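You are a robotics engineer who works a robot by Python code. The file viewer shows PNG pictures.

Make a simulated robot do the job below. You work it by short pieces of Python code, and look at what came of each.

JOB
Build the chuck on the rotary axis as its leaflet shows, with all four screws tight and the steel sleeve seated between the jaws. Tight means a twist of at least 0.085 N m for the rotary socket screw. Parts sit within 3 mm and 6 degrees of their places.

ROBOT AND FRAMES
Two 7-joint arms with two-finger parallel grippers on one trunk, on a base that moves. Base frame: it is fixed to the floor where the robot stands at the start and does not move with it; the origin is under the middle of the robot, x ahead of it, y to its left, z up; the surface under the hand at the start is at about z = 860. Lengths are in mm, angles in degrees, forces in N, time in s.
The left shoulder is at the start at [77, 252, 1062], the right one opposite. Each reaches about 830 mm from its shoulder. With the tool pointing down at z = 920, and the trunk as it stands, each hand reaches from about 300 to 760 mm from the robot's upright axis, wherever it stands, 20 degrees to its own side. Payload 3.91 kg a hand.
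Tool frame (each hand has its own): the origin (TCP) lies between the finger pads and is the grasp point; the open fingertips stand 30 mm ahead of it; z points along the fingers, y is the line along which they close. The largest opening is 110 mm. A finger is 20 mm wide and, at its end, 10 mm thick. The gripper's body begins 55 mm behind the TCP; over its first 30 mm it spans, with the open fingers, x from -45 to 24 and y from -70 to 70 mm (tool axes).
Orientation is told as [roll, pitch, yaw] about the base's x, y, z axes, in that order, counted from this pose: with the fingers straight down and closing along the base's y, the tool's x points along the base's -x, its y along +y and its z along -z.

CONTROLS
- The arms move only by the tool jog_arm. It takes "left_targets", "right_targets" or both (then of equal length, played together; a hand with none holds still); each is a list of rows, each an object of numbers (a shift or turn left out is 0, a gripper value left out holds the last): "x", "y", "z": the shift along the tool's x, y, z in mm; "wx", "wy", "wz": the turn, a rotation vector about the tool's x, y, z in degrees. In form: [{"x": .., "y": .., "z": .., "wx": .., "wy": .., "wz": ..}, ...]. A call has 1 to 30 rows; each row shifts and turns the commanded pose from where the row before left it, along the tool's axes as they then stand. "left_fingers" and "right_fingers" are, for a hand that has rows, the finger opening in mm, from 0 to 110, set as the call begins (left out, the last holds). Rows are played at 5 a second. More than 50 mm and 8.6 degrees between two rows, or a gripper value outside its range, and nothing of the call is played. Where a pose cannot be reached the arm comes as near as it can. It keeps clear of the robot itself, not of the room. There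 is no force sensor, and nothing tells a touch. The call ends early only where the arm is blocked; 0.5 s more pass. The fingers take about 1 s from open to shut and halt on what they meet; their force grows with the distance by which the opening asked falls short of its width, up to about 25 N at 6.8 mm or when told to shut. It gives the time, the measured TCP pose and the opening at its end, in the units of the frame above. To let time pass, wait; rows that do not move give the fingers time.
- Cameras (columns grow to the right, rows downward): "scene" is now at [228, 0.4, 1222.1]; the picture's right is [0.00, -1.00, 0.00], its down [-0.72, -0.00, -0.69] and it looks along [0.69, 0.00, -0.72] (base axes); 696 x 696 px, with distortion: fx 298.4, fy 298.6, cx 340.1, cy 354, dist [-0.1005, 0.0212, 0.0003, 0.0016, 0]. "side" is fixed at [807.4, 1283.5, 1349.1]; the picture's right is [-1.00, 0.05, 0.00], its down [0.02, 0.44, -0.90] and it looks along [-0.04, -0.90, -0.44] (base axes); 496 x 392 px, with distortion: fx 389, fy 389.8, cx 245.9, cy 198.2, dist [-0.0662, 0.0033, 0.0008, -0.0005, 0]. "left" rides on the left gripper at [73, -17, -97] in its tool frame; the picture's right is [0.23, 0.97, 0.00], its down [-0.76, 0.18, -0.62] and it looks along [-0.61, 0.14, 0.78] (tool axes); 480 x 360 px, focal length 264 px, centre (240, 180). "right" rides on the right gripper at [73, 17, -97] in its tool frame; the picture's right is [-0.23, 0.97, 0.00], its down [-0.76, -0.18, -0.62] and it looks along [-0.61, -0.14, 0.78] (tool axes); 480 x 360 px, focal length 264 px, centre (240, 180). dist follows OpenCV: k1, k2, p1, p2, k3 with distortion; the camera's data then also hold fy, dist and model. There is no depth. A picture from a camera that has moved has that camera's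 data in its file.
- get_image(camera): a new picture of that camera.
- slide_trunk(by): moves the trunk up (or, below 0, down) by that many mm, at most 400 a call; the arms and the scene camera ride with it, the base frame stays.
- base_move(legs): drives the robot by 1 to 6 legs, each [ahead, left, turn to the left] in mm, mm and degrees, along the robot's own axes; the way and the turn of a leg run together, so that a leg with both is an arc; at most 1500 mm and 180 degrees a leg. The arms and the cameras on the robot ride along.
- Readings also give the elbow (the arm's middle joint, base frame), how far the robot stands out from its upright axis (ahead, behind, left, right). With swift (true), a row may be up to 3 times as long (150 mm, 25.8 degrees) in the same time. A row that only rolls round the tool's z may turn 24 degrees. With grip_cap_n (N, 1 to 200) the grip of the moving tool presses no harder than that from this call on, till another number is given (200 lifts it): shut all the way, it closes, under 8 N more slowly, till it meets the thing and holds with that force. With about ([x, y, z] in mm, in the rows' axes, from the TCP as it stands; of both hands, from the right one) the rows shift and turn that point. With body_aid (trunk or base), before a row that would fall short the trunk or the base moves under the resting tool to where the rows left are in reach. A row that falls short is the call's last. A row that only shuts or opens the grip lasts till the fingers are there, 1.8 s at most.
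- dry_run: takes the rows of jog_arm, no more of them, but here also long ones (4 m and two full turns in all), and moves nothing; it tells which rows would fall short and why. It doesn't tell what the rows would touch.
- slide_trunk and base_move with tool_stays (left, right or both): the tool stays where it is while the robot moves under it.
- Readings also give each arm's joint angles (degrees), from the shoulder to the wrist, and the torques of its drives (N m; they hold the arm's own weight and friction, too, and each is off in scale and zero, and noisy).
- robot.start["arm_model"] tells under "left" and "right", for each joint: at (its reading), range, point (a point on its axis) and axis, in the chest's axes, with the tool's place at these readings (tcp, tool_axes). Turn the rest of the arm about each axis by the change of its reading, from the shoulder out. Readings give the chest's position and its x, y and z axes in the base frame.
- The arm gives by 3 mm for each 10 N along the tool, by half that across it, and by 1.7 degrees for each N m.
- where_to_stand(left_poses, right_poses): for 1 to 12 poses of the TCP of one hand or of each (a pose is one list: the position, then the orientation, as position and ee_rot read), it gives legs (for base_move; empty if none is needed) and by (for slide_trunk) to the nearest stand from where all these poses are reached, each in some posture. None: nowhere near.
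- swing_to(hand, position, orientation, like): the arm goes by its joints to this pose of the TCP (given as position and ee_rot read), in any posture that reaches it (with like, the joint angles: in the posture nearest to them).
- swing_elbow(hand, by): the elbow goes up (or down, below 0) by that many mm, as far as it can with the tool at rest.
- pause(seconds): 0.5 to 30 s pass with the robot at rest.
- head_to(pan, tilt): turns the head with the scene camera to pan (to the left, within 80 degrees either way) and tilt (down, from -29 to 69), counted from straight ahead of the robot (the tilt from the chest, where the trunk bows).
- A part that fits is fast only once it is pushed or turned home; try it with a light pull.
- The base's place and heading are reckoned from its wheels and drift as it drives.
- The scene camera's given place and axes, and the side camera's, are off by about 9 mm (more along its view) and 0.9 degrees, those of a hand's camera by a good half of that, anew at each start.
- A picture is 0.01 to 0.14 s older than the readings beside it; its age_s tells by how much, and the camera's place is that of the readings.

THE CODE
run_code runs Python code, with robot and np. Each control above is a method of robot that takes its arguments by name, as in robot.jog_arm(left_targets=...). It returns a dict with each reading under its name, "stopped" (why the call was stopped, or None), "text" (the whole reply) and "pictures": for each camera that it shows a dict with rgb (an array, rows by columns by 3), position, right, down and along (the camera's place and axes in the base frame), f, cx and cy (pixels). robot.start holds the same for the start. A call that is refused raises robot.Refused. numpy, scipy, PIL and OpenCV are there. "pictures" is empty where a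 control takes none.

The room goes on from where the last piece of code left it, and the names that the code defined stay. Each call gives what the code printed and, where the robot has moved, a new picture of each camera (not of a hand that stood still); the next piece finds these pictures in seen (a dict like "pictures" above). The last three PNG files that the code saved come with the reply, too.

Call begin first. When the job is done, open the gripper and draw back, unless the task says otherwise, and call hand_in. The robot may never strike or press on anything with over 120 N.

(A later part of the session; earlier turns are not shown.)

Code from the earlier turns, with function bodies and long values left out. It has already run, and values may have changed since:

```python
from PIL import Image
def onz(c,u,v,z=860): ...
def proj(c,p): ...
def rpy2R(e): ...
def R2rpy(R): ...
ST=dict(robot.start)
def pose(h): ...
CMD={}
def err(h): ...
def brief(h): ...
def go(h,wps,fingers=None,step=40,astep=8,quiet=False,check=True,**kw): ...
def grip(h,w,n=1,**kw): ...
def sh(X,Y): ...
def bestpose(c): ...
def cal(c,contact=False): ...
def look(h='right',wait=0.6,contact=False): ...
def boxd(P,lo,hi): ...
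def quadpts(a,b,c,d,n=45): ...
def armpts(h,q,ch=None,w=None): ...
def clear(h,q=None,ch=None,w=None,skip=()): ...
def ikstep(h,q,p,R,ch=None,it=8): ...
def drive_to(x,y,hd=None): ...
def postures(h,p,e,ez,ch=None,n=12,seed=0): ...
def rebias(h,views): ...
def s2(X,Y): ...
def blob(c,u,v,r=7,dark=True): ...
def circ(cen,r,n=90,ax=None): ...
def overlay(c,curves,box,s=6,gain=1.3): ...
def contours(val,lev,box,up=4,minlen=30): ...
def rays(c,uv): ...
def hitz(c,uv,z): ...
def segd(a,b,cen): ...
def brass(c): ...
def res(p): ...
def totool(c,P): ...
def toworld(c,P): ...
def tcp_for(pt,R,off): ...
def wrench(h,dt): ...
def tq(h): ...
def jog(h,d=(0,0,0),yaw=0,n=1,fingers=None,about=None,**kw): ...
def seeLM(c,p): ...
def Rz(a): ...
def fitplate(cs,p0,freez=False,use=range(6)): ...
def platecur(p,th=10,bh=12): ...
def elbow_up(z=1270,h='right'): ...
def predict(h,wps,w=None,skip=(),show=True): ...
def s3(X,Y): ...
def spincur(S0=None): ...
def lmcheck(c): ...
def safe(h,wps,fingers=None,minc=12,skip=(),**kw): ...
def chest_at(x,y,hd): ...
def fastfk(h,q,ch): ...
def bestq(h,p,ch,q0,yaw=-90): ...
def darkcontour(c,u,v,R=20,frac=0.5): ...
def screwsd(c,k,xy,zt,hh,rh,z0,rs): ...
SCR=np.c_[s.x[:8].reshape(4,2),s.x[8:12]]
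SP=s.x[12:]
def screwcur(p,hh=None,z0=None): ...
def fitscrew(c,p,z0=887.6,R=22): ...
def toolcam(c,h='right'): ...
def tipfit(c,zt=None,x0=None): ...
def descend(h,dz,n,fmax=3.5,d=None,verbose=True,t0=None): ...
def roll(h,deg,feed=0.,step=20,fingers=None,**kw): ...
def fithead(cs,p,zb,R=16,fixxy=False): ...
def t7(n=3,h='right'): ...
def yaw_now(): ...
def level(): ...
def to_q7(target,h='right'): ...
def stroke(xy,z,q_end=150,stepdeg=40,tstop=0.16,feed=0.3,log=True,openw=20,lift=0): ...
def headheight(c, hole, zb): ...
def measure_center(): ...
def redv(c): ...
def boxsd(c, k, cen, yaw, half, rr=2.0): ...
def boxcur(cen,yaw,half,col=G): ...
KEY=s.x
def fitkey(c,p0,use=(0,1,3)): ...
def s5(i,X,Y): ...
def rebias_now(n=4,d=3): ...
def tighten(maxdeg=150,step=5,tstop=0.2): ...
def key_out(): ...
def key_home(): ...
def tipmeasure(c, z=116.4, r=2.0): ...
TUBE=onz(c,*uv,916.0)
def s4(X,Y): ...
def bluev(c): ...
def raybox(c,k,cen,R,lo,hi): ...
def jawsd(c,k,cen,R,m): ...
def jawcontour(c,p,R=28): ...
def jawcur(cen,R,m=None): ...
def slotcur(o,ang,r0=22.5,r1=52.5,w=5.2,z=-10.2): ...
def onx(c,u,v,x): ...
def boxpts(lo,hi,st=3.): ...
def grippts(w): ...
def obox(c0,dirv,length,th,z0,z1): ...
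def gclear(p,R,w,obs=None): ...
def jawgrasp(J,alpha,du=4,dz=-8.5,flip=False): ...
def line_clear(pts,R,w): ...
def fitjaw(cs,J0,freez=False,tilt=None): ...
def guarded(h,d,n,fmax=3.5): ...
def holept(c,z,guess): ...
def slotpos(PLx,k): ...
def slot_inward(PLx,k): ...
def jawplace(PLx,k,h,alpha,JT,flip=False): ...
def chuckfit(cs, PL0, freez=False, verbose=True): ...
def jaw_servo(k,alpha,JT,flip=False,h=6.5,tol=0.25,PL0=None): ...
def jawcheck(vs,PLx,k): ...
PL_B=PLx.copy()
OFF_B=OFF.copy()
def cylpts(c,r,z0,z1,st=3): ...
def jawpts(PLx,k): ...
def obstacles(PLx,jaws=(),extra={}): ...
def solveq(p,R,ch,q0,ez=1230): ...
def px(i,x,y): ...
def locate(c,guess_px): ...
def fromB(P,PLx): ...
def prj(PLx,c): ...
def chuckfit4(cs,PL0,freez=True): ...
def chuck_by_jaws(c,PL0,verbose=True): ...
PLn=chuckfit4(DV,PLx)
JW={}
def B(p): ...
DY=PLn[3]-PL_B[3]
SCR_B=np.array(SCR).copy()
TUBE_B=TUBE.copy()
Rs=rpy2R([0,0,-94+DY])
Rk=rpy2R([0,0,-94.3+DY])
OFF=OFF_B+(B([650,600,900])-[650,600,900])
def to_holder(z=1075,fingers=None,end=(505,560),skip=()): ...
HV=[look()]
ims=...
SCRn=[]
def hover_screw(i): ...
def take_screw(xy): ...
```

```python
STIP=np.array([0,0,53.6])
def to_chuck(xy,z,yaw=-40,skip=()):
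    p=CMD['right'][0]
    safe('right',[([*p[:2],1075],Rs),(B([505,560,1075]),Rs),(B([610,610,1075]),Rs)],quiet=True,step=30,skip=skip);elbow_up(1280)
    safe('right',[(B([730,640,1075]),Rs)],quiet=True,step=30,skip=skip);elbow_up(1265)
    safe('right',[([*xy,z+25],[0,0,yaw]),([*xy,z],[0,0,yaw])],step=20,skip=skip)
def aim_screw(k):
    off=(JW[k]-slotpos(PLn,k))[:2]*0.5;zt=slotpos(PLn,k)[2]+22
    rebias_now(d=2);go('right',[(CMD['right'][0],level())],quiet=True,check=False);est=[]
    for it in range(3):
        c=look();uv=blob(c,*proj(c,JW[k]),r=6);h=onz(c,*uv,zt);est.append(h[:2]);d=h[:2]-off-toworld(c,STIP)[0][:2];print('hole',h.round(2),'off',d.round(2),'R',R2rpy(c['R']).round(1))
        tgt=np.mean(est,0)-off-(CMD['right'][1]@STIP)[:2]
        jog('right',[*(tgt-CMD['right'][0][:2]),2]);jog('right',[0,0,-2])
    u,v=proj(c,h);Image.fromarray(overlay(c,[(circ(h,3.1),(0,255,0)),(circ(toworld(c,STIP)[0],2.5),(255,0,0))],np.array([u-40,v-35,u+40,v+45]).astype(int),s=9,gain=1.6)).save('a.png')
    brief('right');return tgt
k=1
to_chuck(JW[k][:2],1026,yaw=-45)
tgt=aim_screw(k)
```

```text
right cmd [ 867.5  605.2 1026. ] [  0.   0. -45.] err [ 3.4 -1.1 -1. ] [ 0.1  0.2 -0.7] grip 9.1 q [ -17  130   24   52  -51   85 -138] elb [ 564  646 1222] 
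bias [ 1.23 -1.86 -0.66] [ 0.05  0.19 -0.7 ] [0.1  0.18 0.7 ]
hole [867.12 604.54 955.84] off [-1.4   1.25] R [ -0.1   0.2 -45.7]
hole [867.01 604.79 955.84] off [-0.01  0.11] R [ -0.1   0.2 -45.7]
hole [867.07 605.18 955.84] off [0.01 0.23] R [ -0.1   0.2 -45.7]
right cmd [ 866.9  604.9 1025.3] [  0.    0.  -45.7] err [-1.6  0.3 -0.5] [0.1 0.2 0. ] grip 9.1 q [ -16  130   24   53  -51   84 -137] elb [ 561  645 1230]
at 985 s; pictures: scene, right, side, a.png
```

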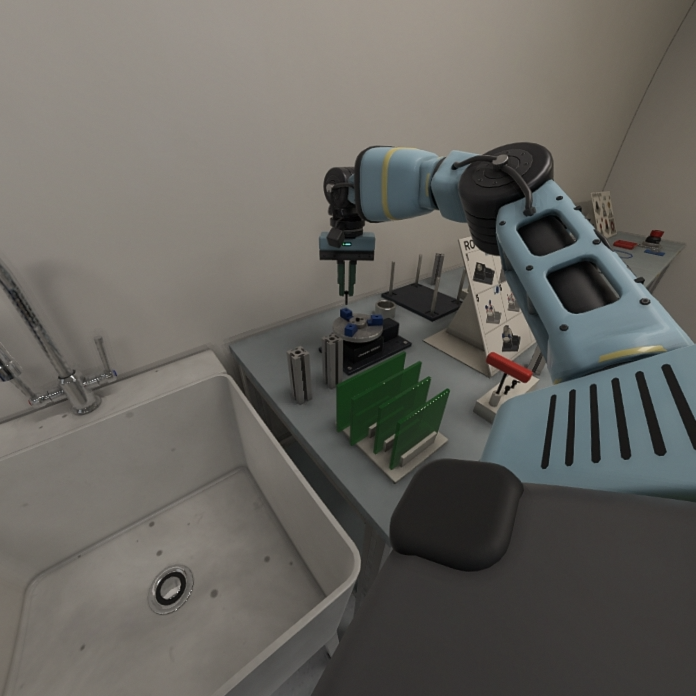

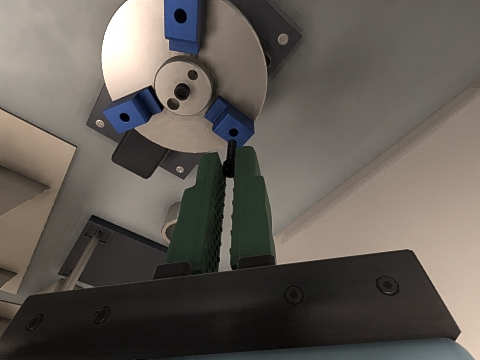

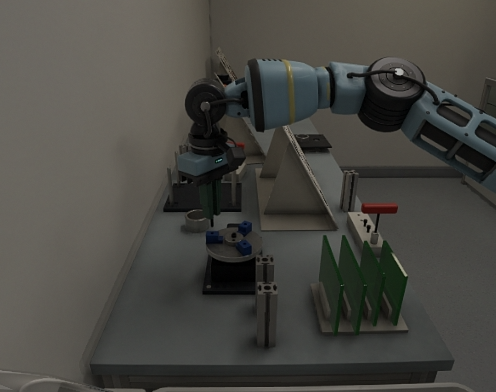

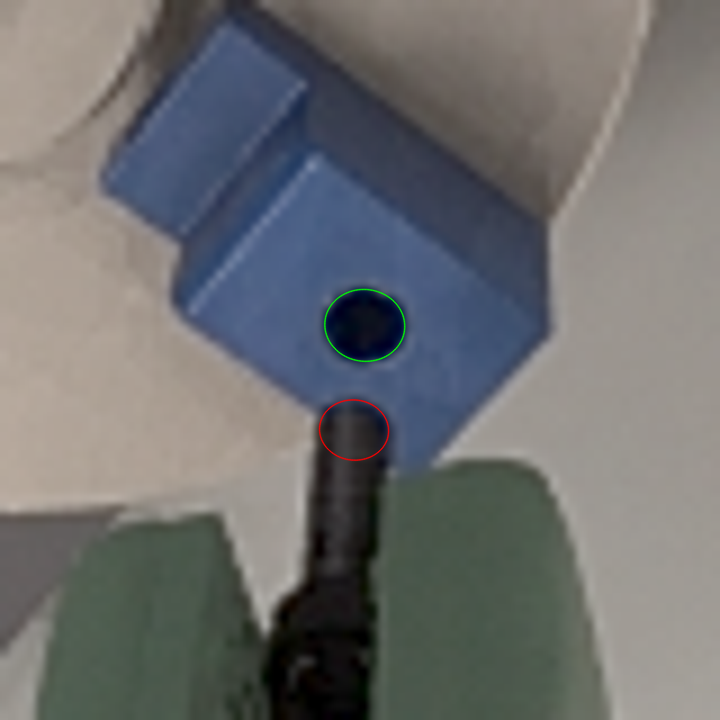

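```python
def crop(c,P_,w=25,s=12,cur=()):
    u,v=proj(c,P_);return overlay(c,list(cur),np.array([u-w,v-w,u+w,v+w]).astype(int),s=s,gain=2.0)
z=CMD['right'][0][2];jog('right',[0,0,1012.5-z],n=4);ca=look()
o=descend('right',1,7,fmax=2.5);cb=look()
Image.fromarray(np.hstack([crop(c,JW[k]) for c in(ca,cb)])).save('a.png')
```

```text
z1011.5 ez-0.1 F(0.0 0.0 0.0) | z1010.5 ez0.8 F(0.0 0.0 -0.0) | z1009.5 ez0.7 F(-0.4 0.2 -0.0) | z1008.5 ez0.1 F(-1.2 0.0 0.5) | z1007.5 ez0.7 F(-1.3 0.1 0.4) | z1006.5 ez0.3 F(0.0 -0.0 0.1) | z1005.5 ez0.0 F(-0.2 -0.2 0.0) |
at 991 s; pictures: scene, right, side, a.png
```

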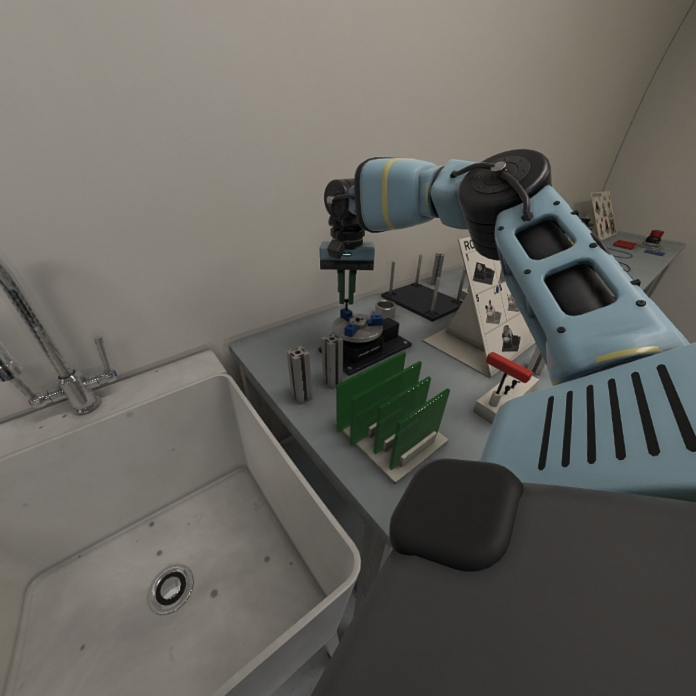

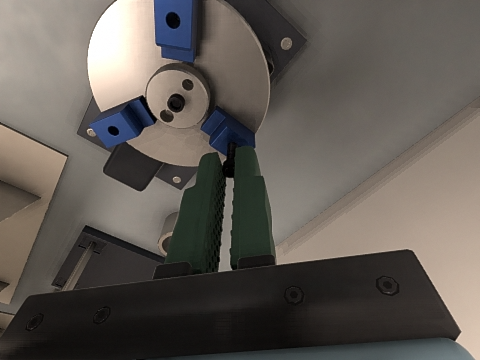

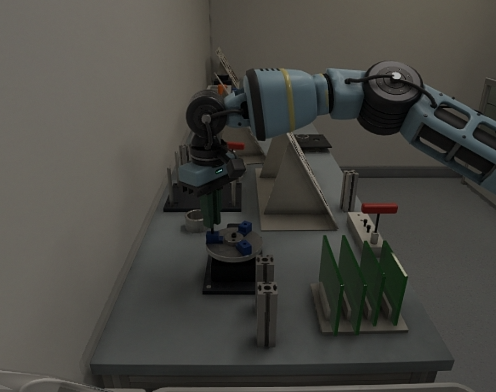

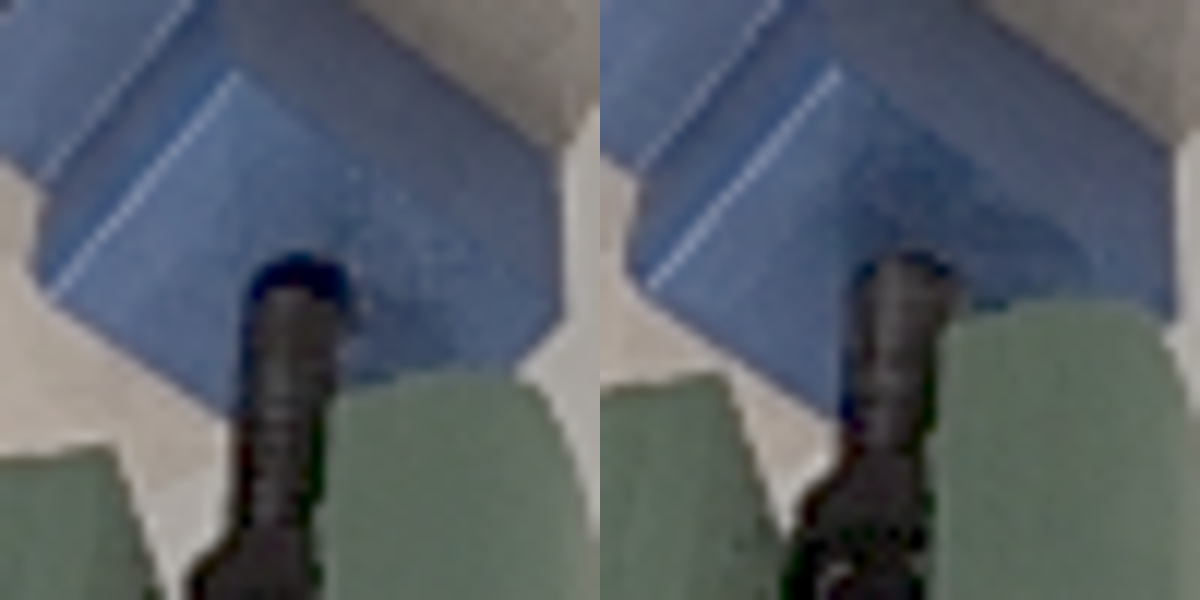

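```python
o=descend('right',2,7,fmax=2.5)
if abs(o[-1][2][2])<2.5: o=descend('right',1,8,fmax=2.5)
cb=look(contact=True);brief('right');print(cb['P'])
Image.fromarray(crop(cb,JW[k],w=35,s=10)).save('a.png')
```

```text
z1003.5 ez1.2 F(0.0 0.0 0.0) | z1001.5 ez-0.1 F(-0.7 0.1 0.0) | z999.5 ez-0.4 F(-0.7 0.0 -0.0) | z997.5 ez0.6 F(-0.5 -0.0 -0.0) | z995.5 ez-0.2 F(-0.8 -0.0 -0.1) | z993.5 ez0.2 F(-0.9 0.1 -0.1) | z991.5 ez-0.5 F(-0.2 0.1 -0.6) | 
z990.5 ez0.8 F(0.0 0.0 0.0) | z989.5 ez-0.4 F(-0.2 0.1 -0.1) | z988.5 ez1.9 F(-0.4 0.1 0.1) | z987.5 ez0.9 F(0.8 -0.3 1.0) | z986.5 ez1.9 F(2.1 -0.2 -2.0) | z985.5 ez2.9 F(1.6 0.8 -4.5) | contact

right cmd [866.9 604.9 985.5] [  0.    0.  -45.7] err [0.6 0.7 2.9] [-0.1 -0.1  0.5] grip 9.1 q [ -19  128   23   56  -52   80 -137] elb [ 565  638 1212] 
[867.08 604.61 988.51]
at 998 s; pictures: scene, right, side, a.png
```

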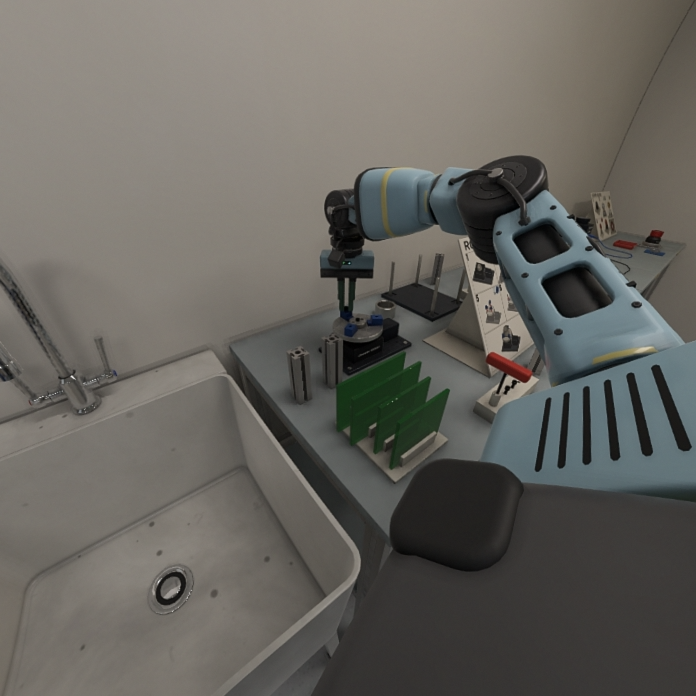

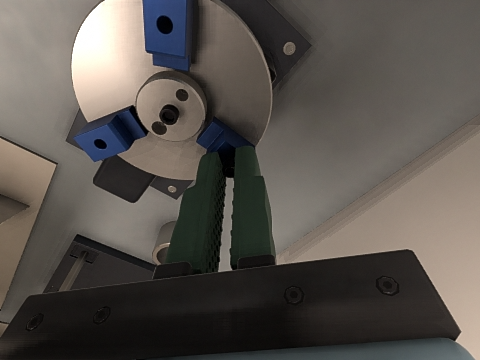

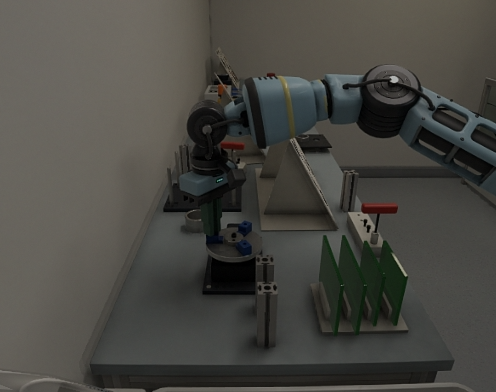

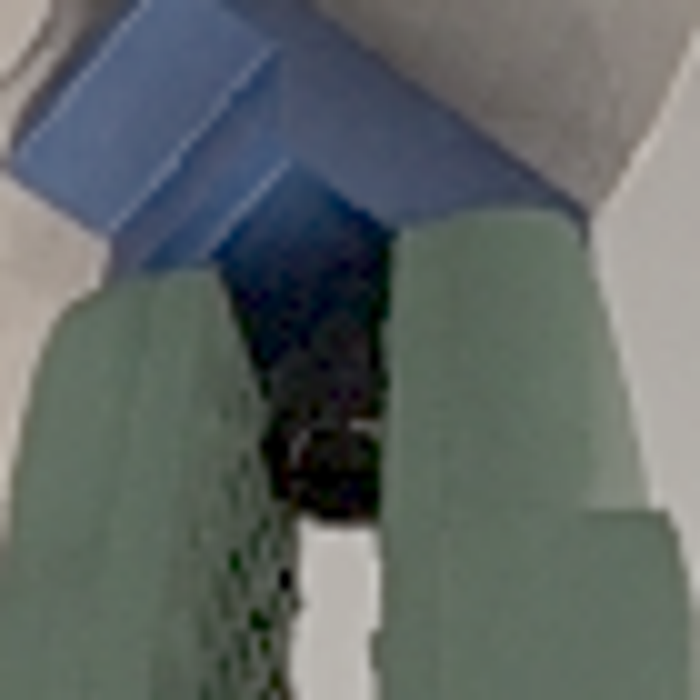

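```python
def first_turn(q_end=150):
    L=[]
    while ST['right_joint angles'][6]<q_end-5:
        d=min(36,q_end-ST['right_joint angles'][6]+2);roll('right',d,0.8*d/360)
        L.append((round(ST['right_joint angles'][6]),ST['right_joint torques'][6],round(pose('right')[0][2],1)))
        if L[-1][1]>0.16: break
    print(L);brief('right')
def pull_test(n=5):
    t0=tq('right');out=[]
    for i in range(n):
        jog('right',[0,0,1]);F=wrench('right',tq('right')-t0);out.append((round(CMD['right'][0][2],1),round(float(err('right')[0][2]),1),round(float(F[2]),1)))
        if F[2]>8: break
    print('pull',out);return out
jog('right',[0,0,1]);first_turn();o=pull_test()
```

```text
[(-102, 0.09, np.float64(988.3)), (-67, 0.08, np.float64(988.2)), (-34, 0.09, np.float64(988.1)), (0, 0.07, np.float64(988.0)), (36, 0.02, np.float64(987.9)), (73, 0.11, np.float64(987.5)), (108, 0.02, np.float64(987.4)), (143, 0.08, np.float64(987.2)), (151, 0.02, np.float64(987.2))]
right cmd [866.9 604.9 985.8] [ 0.   0.  17.4] err [-0.6 -0.1  1.4] [-0.4 -0.3  0.2] grip 9.1 q [-15 139  -2  57 -28  71 151] elb [ 577  680 1249] 
pull [(np.float64(986.8), 0.4, 2.8), (np.float64(987.8), -0.6, 5.3), (np.float64(988.8), -1.6, 7.9), (np.float64(989.8), -2.6, 11.7)]
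at 1007 s; pictures: scene, right, side
```

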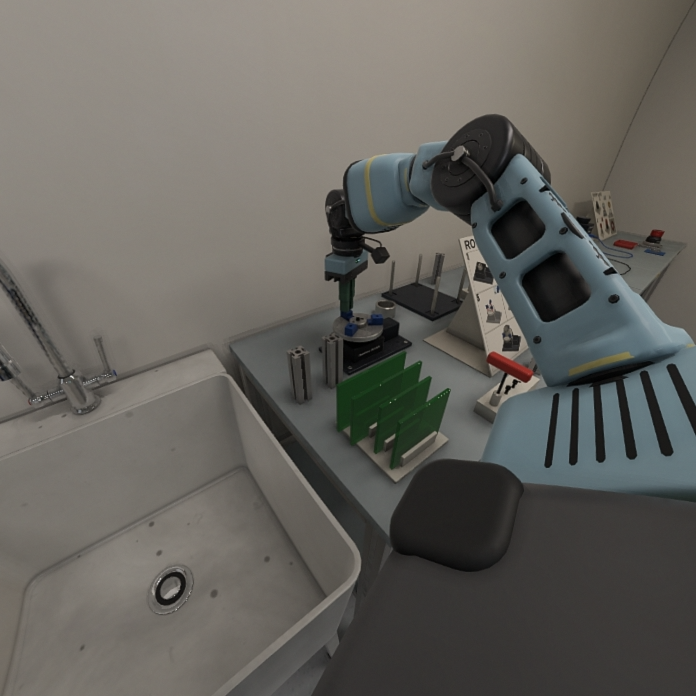

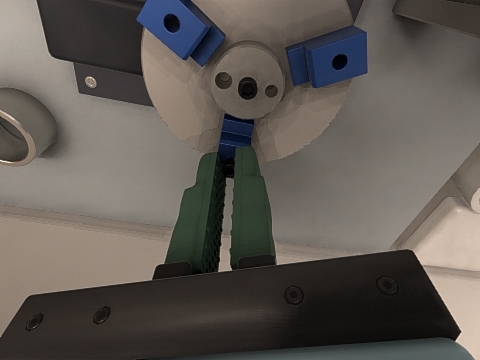

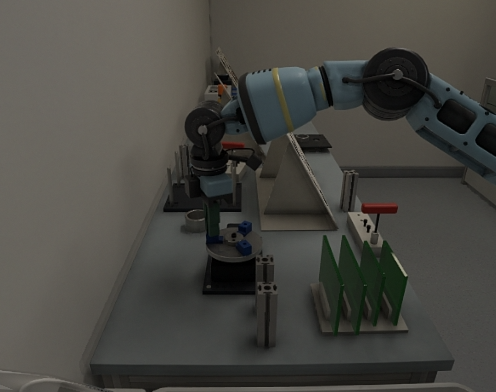

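```python
def rundown(xy,n=5,z=987.8):
    tot=0
    for i in range(n):
        grip('right',20);to_q7(-145)
        t,stop=stroke(xy,z,tstop=0.135);tot+=t
        if stop: break
    return tot,stop
jog('right',[0,0,987.3-CMD['right'][0][2]])
print(rundown(tgt,n=4));brief('right')
```

```text
grip 9.0 9.0 turned 308 t7 [0.07, 0.0, 0.08, 0.09, -0.01, 0.08, 0.03, 0.05] err [ 0.4 -1.1  0.9] [ 0.  -0.1  0.2]
grip 8.7 8.6 turned 307 t7 [0.01, 0.0, 0.08, 0.09, 0.0, 0.08, 0.06, 0.04] err [ 0.2 -0.7  0.8] [-0.1 -0.1  0.2]
grip 7.7 7.6 turned 306 t7 [0.07, 0.09, 0.07, 0.06, 0.03, 0.05, 0.07, 0.02] err [-0.1 -0.5  1.5] [-0.2 -0.2  0.4]
grip 7.6 7.8 turned 280 t7 [0.09, 0.07, 0.06, 0.02, 0.11, 0.12, 0.17] err [ 0.6 -1.7  2.4] [ 0.2 -0.1  0.2]
(1200.8, True)
right cmd [866.9 604.9 987.5] [ 0.   0.  46.1] err [ 0.6 -1.7  2.4] [ 0.2 -0.1  0.2] grip 7.8 q [-15 136   5  56 -35  74 125] elb [ 572  664 1235]
at 1063 s; pictures: scene, right, side
```

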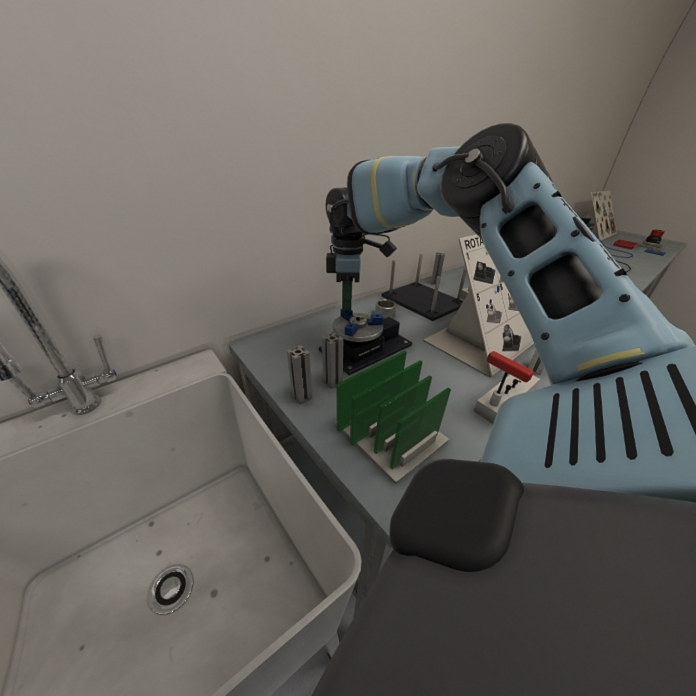

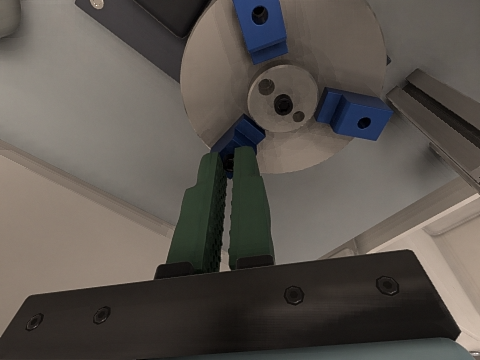

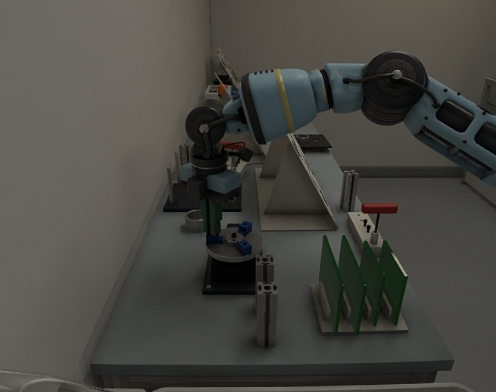

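```python
def headview(k,yaws=(-70,-150),z=1012):
    grip('right',24);jog('right',[0,0,z-CMD['right'][0][2]],n=3);to_q7(0);vs=[]
    for y in yaws:
        R=rpy2R([0,-12,y]);p=np.r_[JW[k][:2],z]+Rz(y)@[-25,0,0]
        safe('right',[(p,R)],fingers=50,step=15,minc=20,quiet=True);vs.append(look())
    rebias('right',vs)
    s=np.r_[slotpos(PLn,k)[:2],slotpos(PLn,k)[2]+22]
    Image.fromarray(np.hstack([np.vstack([crop(c,s+[0,0,3],w=22,s=11),crop(c,s+[0,0,3],w=22,s=11,cur=[(circ(s,4.5),(255,0,0)),(circ(s+[0,0,6],4.5),(0,255,0))])]) for c in vs])).save('a.png')
    return vs
HV1=headview(1,yaws=(-120,-60))
```

```text
bias [-0.6   0.09  2.01] [-0.1  -0.2   0.28] [-0.2  -0.15 -0.24]
at 1072 s; pictures: scene, right, side, a.png
```

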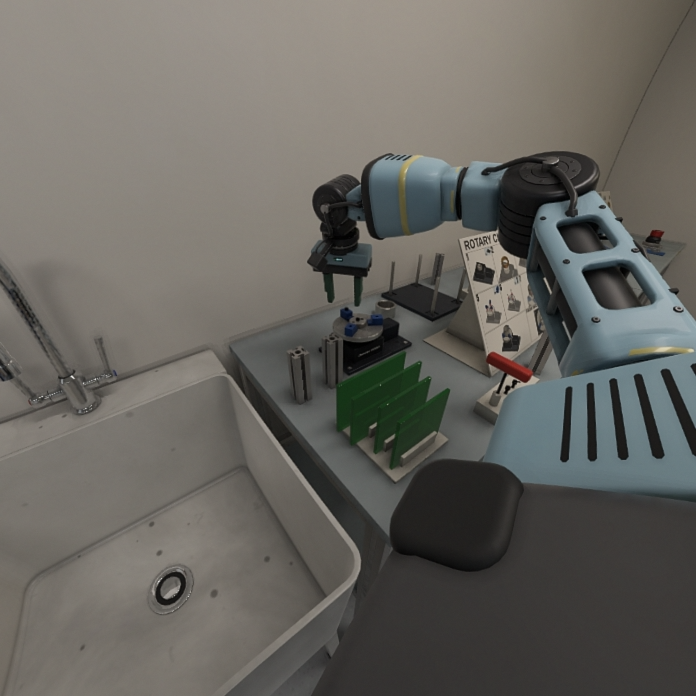

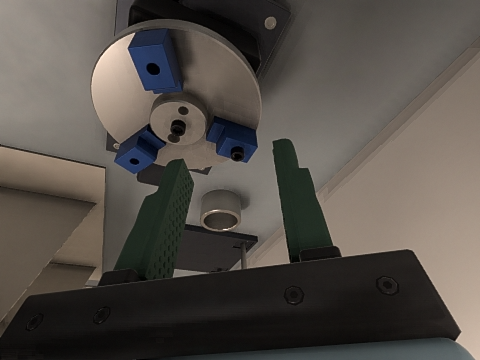

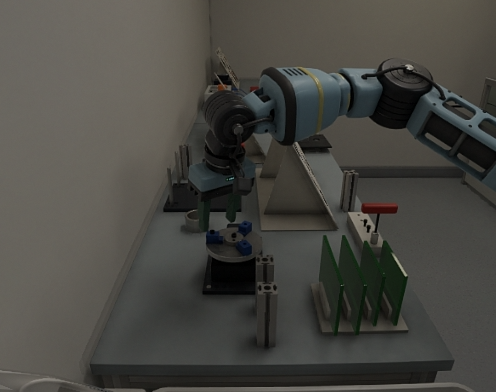

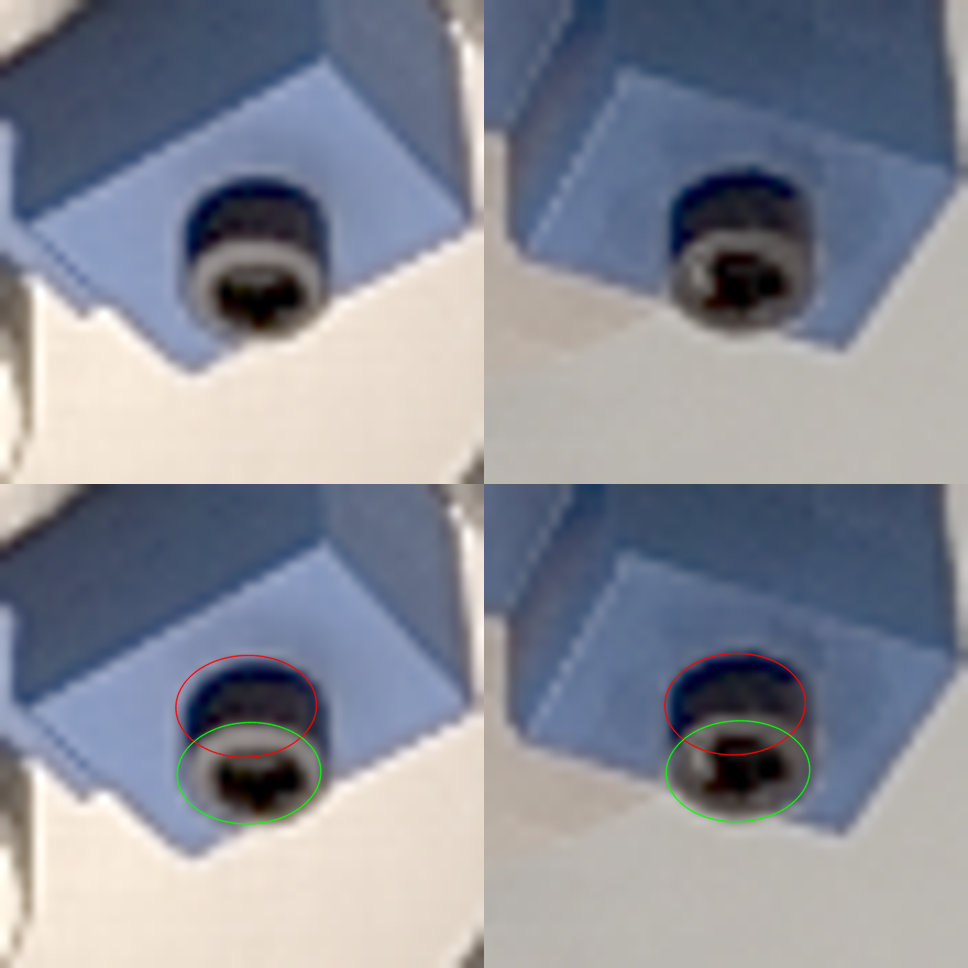

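```python
safe('right',[([830,630,1060],Rs)],fingers=34,step=20,quiet=True)
to_holder(1040,fingers=34,end=(500,512))
f=hover_screw(1);brief('right')
```

```text
right cmd [ 501.4  496.9 1040. ] [  0.   -0.  -95.5] err [-1.  -0.3  0.1] [-0.1  0.1  0. ] grip 34.1 q [ 86 139 -60 111 -65  87 -94] elb [ 202  576 1238] 
key clearance (27, 'cam')
bias [-0.29 -0.41  0.71] [-0.09  0.11  0.  ] [ 0.1 -0.1 -0. ]
screw [502.06 498.46 904.36] 0.09 off [0.42 0.35] R [ -0.1  -0.1 -95.5]
screw [502.34 498.88 904.36] 0.07 off [0.45 0.56] R [ -0.1  -0.1 -95.5]
screw [502.35 499.   904.36] 0.07 off [-0.05  0.12] R [ -0.1  -0.1 -95.5]
right cmd [502.6 499.1 938.7] [ -0.1  -0.1 -95.5] err [ 0.6 -0.9 -1.6] [-0. -0.  0.] grip 34.1 q [ 89 135 -76 116 -74  73 -91] elb [ 211  560 1213]
at 1089 s; pictures: scene, right, side, a.png
```

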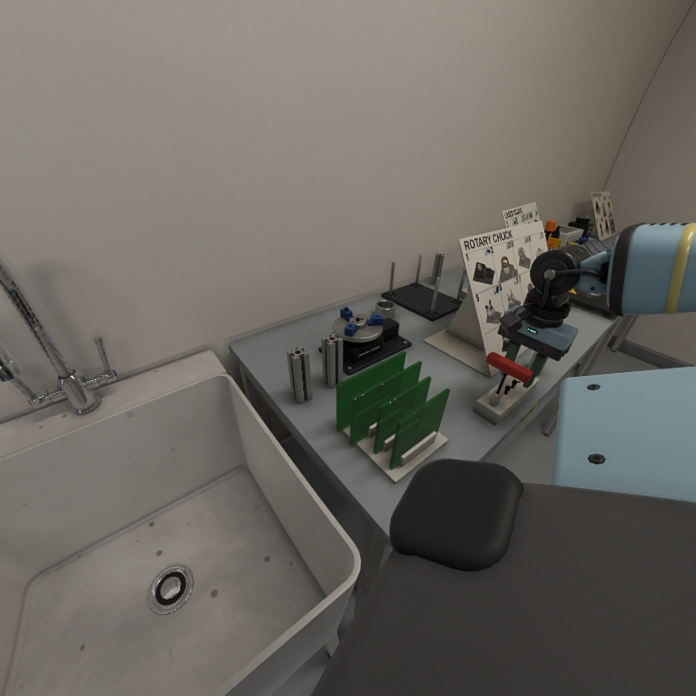

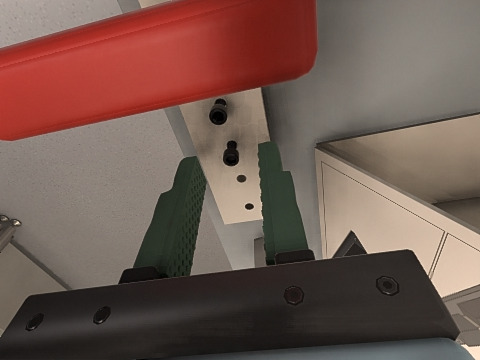

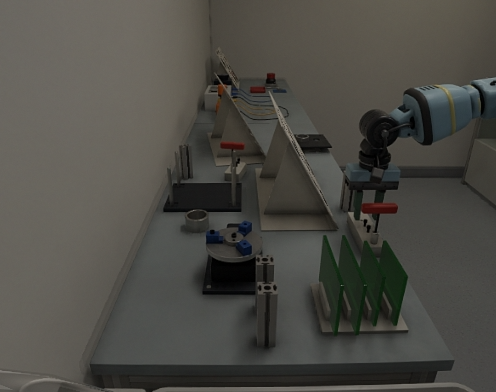

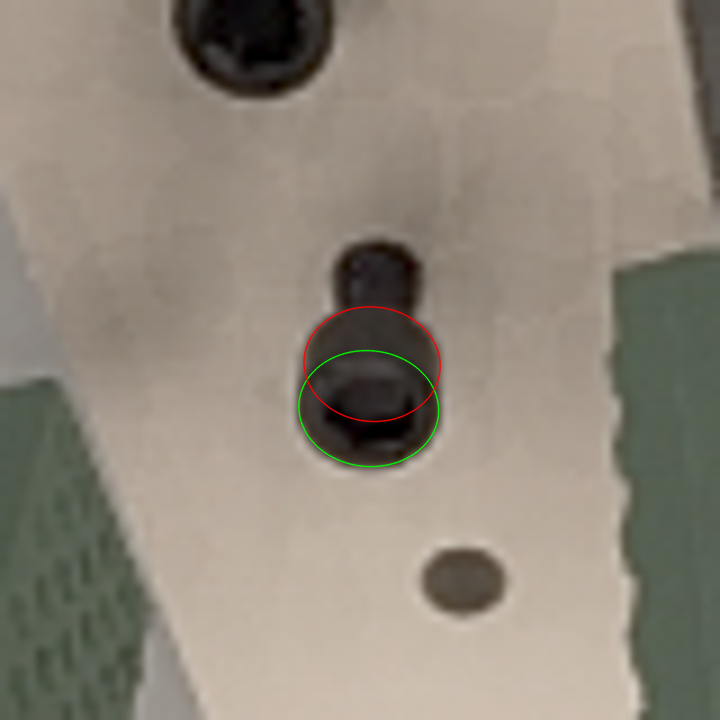

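```python
c1,c2=take_screw([502.5,499.0])
```

```text
[-0.2 -0.2 -0.1] [-0.2 -0.2 -0.1] [-0.   0.3  0.2] 
in tool [[-0.48 -0.79 22.61]] 0.17
13.3 9.1
[ 0.2 -0.  -0.1] [-0.2 -0.2 -0.1] [-0.3  0.3  0.6] [ 0.6 -0.5 -0.3] [-0.3  0.2  0.2] [-0.1 -0.3 -0.3] [-0.1 -0.2  0.2] 
9.1
at 1100 s; pictures: scene, right, side, a.png
```

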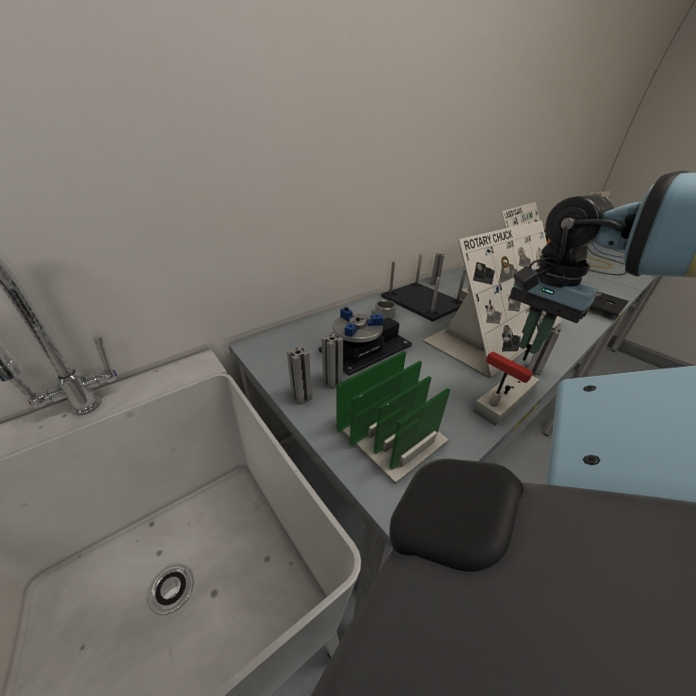

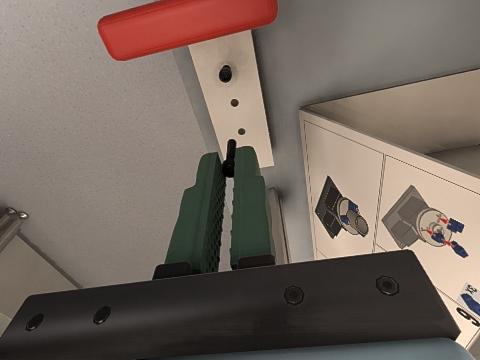

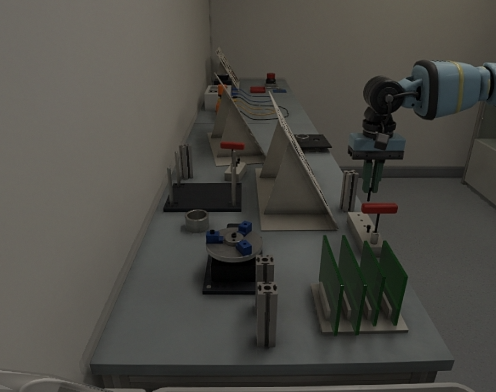

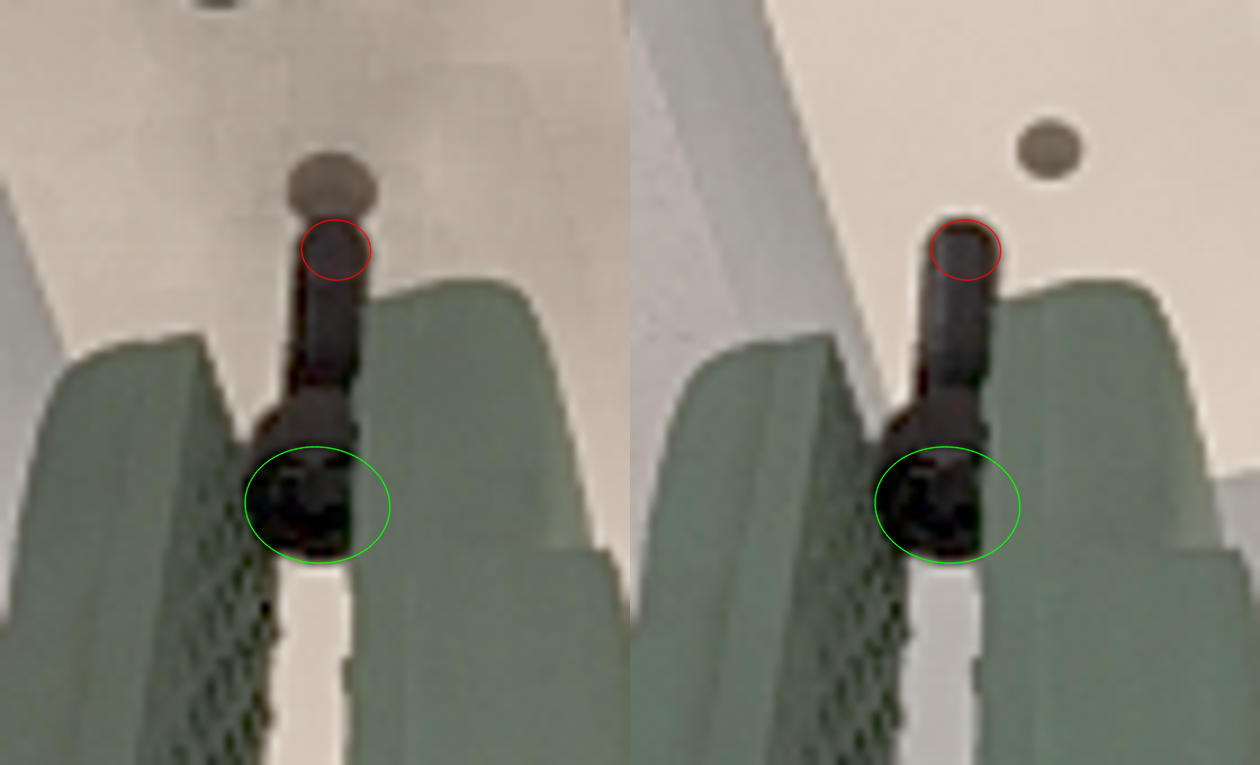

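```python
STIP=np.array([0.1,-0.15,53.8])
k=0
to_chuck(JW[k][:2],1026,yaw=-35)
tgt=aim_screw(k)
```

```text
right cmd [ 807.6  650.7 1026. ] [  0.   0. -35.] err [-0.4  0.7  0.2] [0.  0.  0.3] grip 9.1 q [   2  123   18   80  -59   82 -132] elb [ 503  604 1242] 
bias [-0.6  -0.33  0.25] [ 0.04 -0.03  0.2 ] [-0.05  0.   -0.2 ]
hole [808.   650.82 955.95] off [1.25 0.23] R [  0.1   0.  -34.8]
hole [807.52 650.47 955.95] off [-0.86 -0.6 ] R [  0.1   0.  -34.8]
hole [807.41 650.23 955.95] off [-0.81 -0.6 ] R [  0.1   0.  -34.8]
right cmd [ 808.1  650.5 1026.3] [  0.    0.  -34.8] err [0.7 0.  0. ] [-0.  0. -0.] grip 9.1 q [   1  123   18   80  -59   82 -132] elb [ 506  604 1246]
at 1114 s; pictures: scene, right, side, a.png
```

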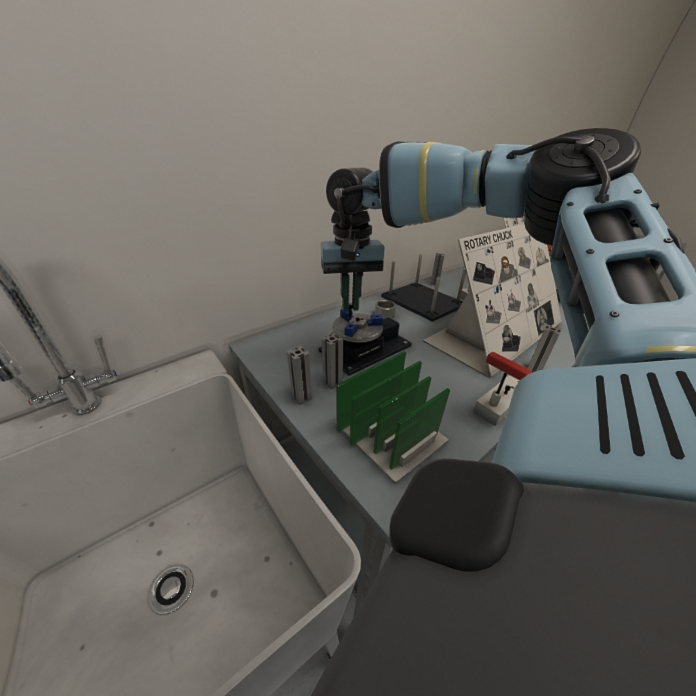

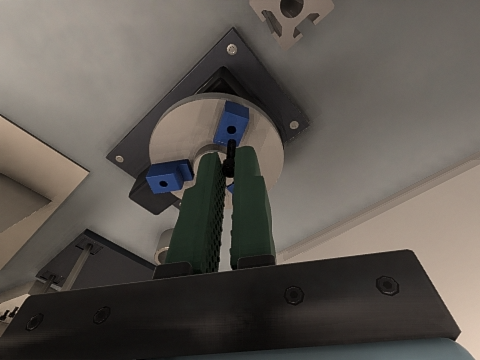

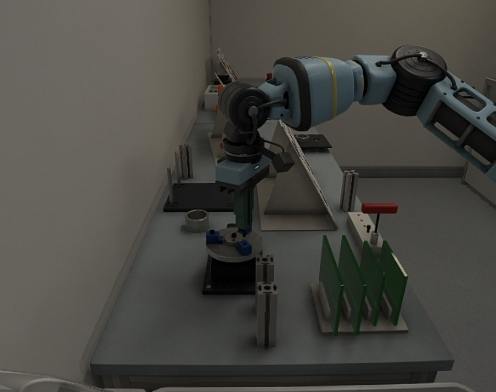

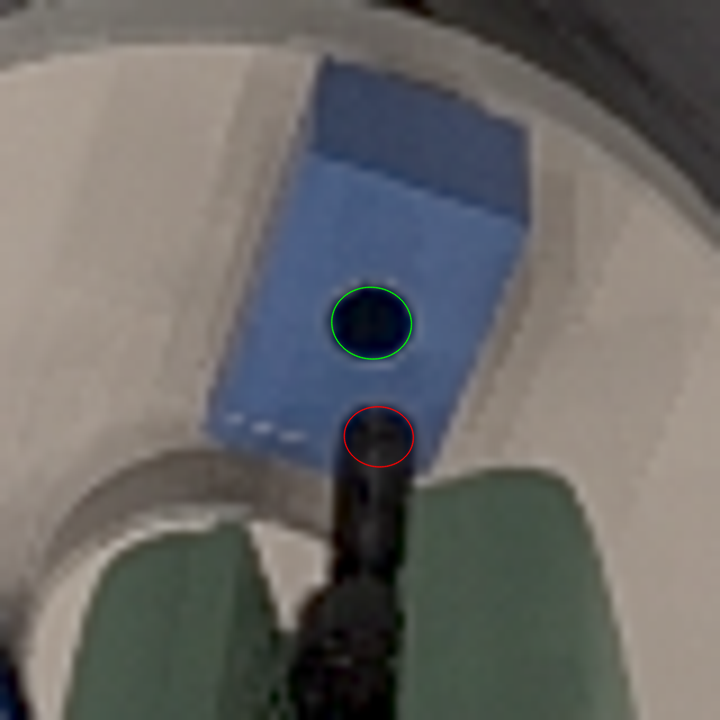

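```python
def fine_screw(k,z=1023.5,n=4,tol=0.3):
    off=(JW[k]-slotpos(PLn,k))[:2]*0.5;zt=slotpos(PLn,k)[2]+22
    jog('right',[0,0,z-CMD['right'][0][2]])
    for it in range(n):
        c=look();uv=blob(c,*proj(c,JW[k]),r=6);h=onz(c,*uv,zt);d=h[:2]-off-toworld(c,STIP)[0][:2];print('hole',h.round(2),'off',d.round(2))
        if np.linalg.norm(d)<tol: break
        jog('right',[*(d*0.8),2]);jog('right',[0,0,-2])
    return CMD['right'][0][:2].copy()
tgt=fine_screw(k)
z=CMD['right'][0][2];jog('right',[0,0,1012.5-z],n=4);ca=look()
Image.fromarray(crop(ca,JW[k],cur=[(circ(toworld(ca,STIP)[0]-[0,0,3],2.5),(255,0,0))])).save('a.png');print(tgt)
```

```text
hole [807.21 650.29 955.95] off [-0.66 -0.1 ]
hole [806.7  650.44 955.95] off [-0.69 -0.07]
hole [806.97 651.18 955.95] off [-0.02  0.66]
hole [806.98 650.89 955.95] off [-0.05  0.18]
[807.01 650.85]
at 1122 s; pictures: scene, right, side, a.png
```

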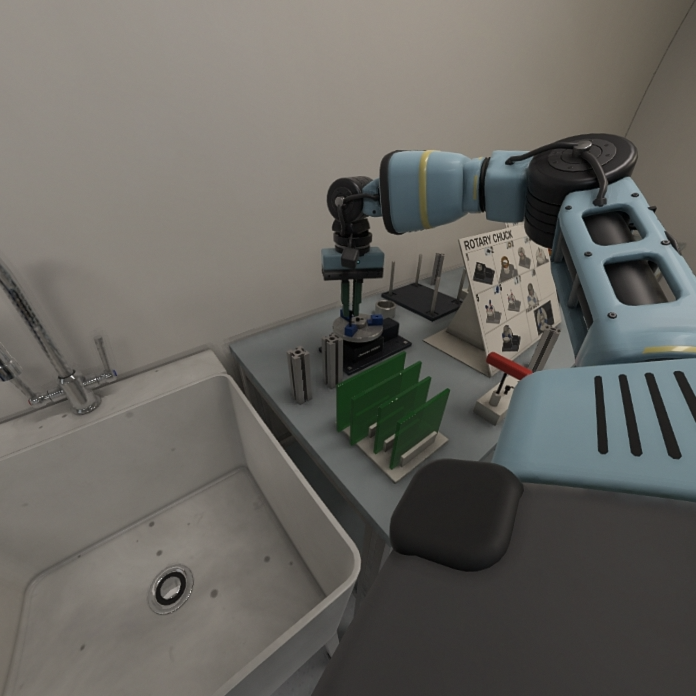

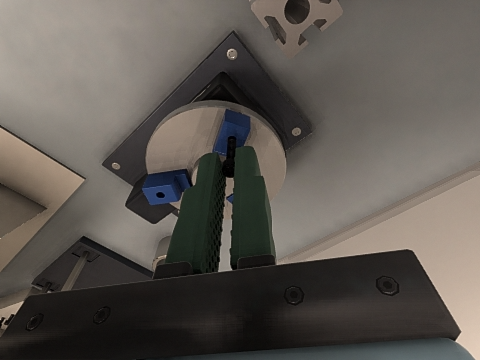

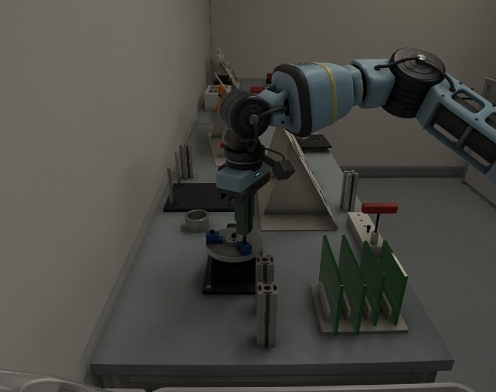

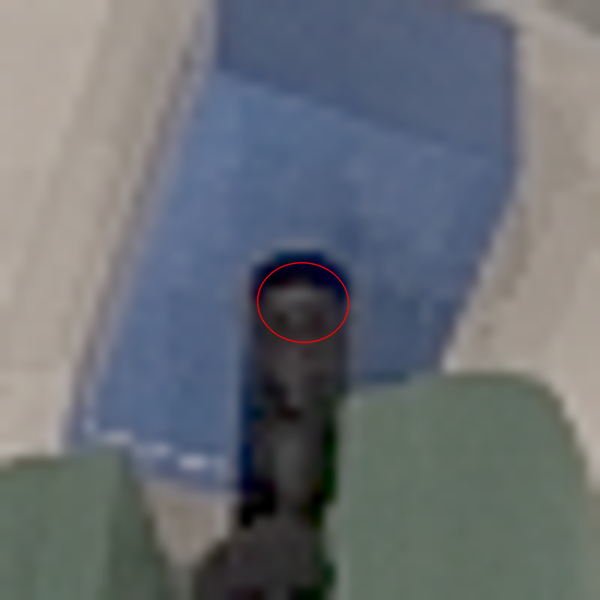

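```python
def insert_screw():
    o=descend('right',1,7,fmax=2.5)
    if abs(o[-1][2][2])<2.5: o=descend('right',2,7,fmax=2.5)
    if abs(o[-1][2][2])<2.5: o=descend('right',1,8,fmax=3)
    cb=look(contact=True);brief('right');print(cb['P']);return cb
cb=insert_screw()
```

```text
z1011.5 ez1.4 F(0.0 0.0 0.0) | z1010.5 ez0.2 F(0.1 0.0 -0.0) | z1009.5 ez0.5 F(-0.1 -0.3 -0.1) | z1008.5 ez1.0 F(0.1 -0.1 0.0) | z1007.5 ez0.7 F(-0.4 -0.1 -0.0) | z1006.5 ez0.9 F(-0.3 0.1 -0.3) | z1005.5 ez0.0 F(-0.1 -0.0 -0.2) | 
z1003.5 ez1.0 F(0.0 0.0 0.0) | z1001.5 ez0.1 F(-0.3 -0.2 0.3) | z999.5 ez-0.4 F(-0.2 0.0 0.3) | z997.5 ez0.0 F(0.4 0.3 -0.1) | z995.5 ez-0.2 F(-0.2 -0.4 0.4) | z993.5 ez0.3 F(0.5 0.1 0.1) | z991.5 ez0.3 F(-0.7 0.1 0.1) | 
z990.5 ez0.6 F(0.0 0.0 0.0) | z989.5 ez-0.1 F(0.1 -0.1 0.0) | z988.5 ez1.7 F(1.3 -0.2 1.6) | z987.5 ez-0.1 F(3.6 1.7 3.4) | contact

right cmd [807.  650.9 987.5] [  0.    0.  -34.8] err [ 0.8 -1.7 -0.1] [-0.  0. -0.] grip 9.0 q [  -2  121   17   82  -61   77 -131] elb [ 508  600 1231] 
[808.06 650.11 987.78]
at 1132 s; pictures: scene, right, side
```

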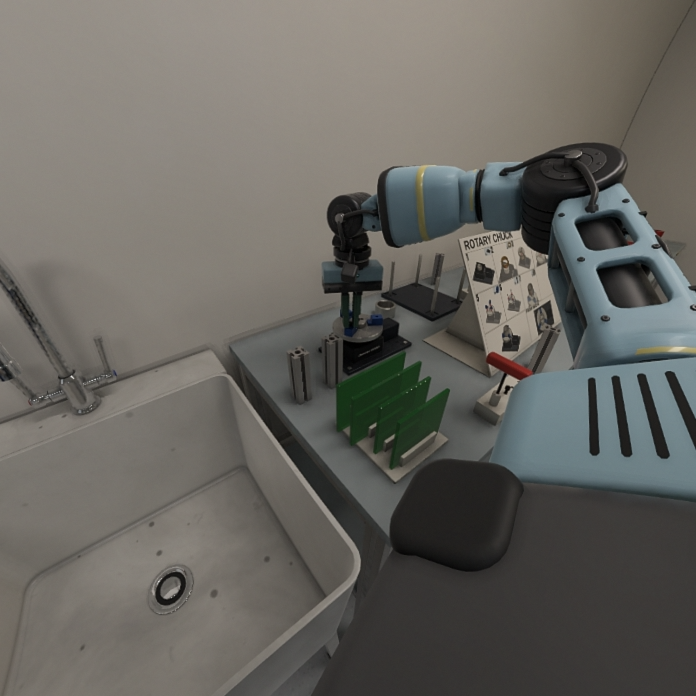

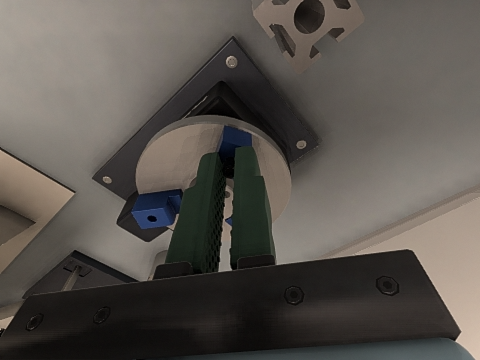

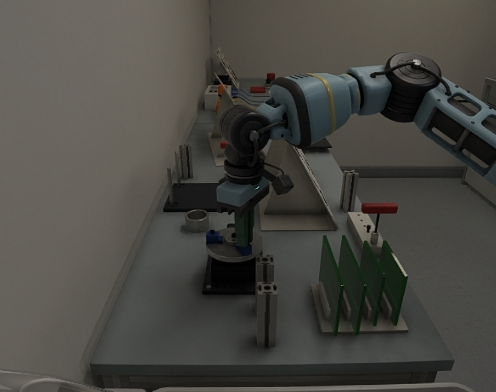

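```python
jog('right',[0.7,-0.5,-0.8]);tgt=CMD['right'][0][:2].copy()
first_turn();o=pull_test()
```

```text
[(-96, 0.09, np.float64(987.3)), (-63, 0.08, np.float64(987.6)), (-30, 0.07, np.float64(987.5)), (4, 0.07, np.float64(986.9)), (40, 0.08, np.float64(986.8)), (75, 0.08, np.float64(986.7)), (112, 0.09, np.float64(986.5)), (145, 0.04, np.float64(986.5))]
right cmd [807.7 650.4 986.1] [ 0.   0.  37.2] err [-0.  -0.8  0.4] [-0.   0.2 -0.2] grip 8.8 q [  1 138  -5  82 -38  64 145] elb [ 522  657 1292] 
pull [(np.float64(987.1), -0.6, 2.7), (np.float64(988.1), -1.6, 5.9), (np.float64(989.1), -2.6, 8.3)]
at 1140 s; pictures: scene, right, side
```

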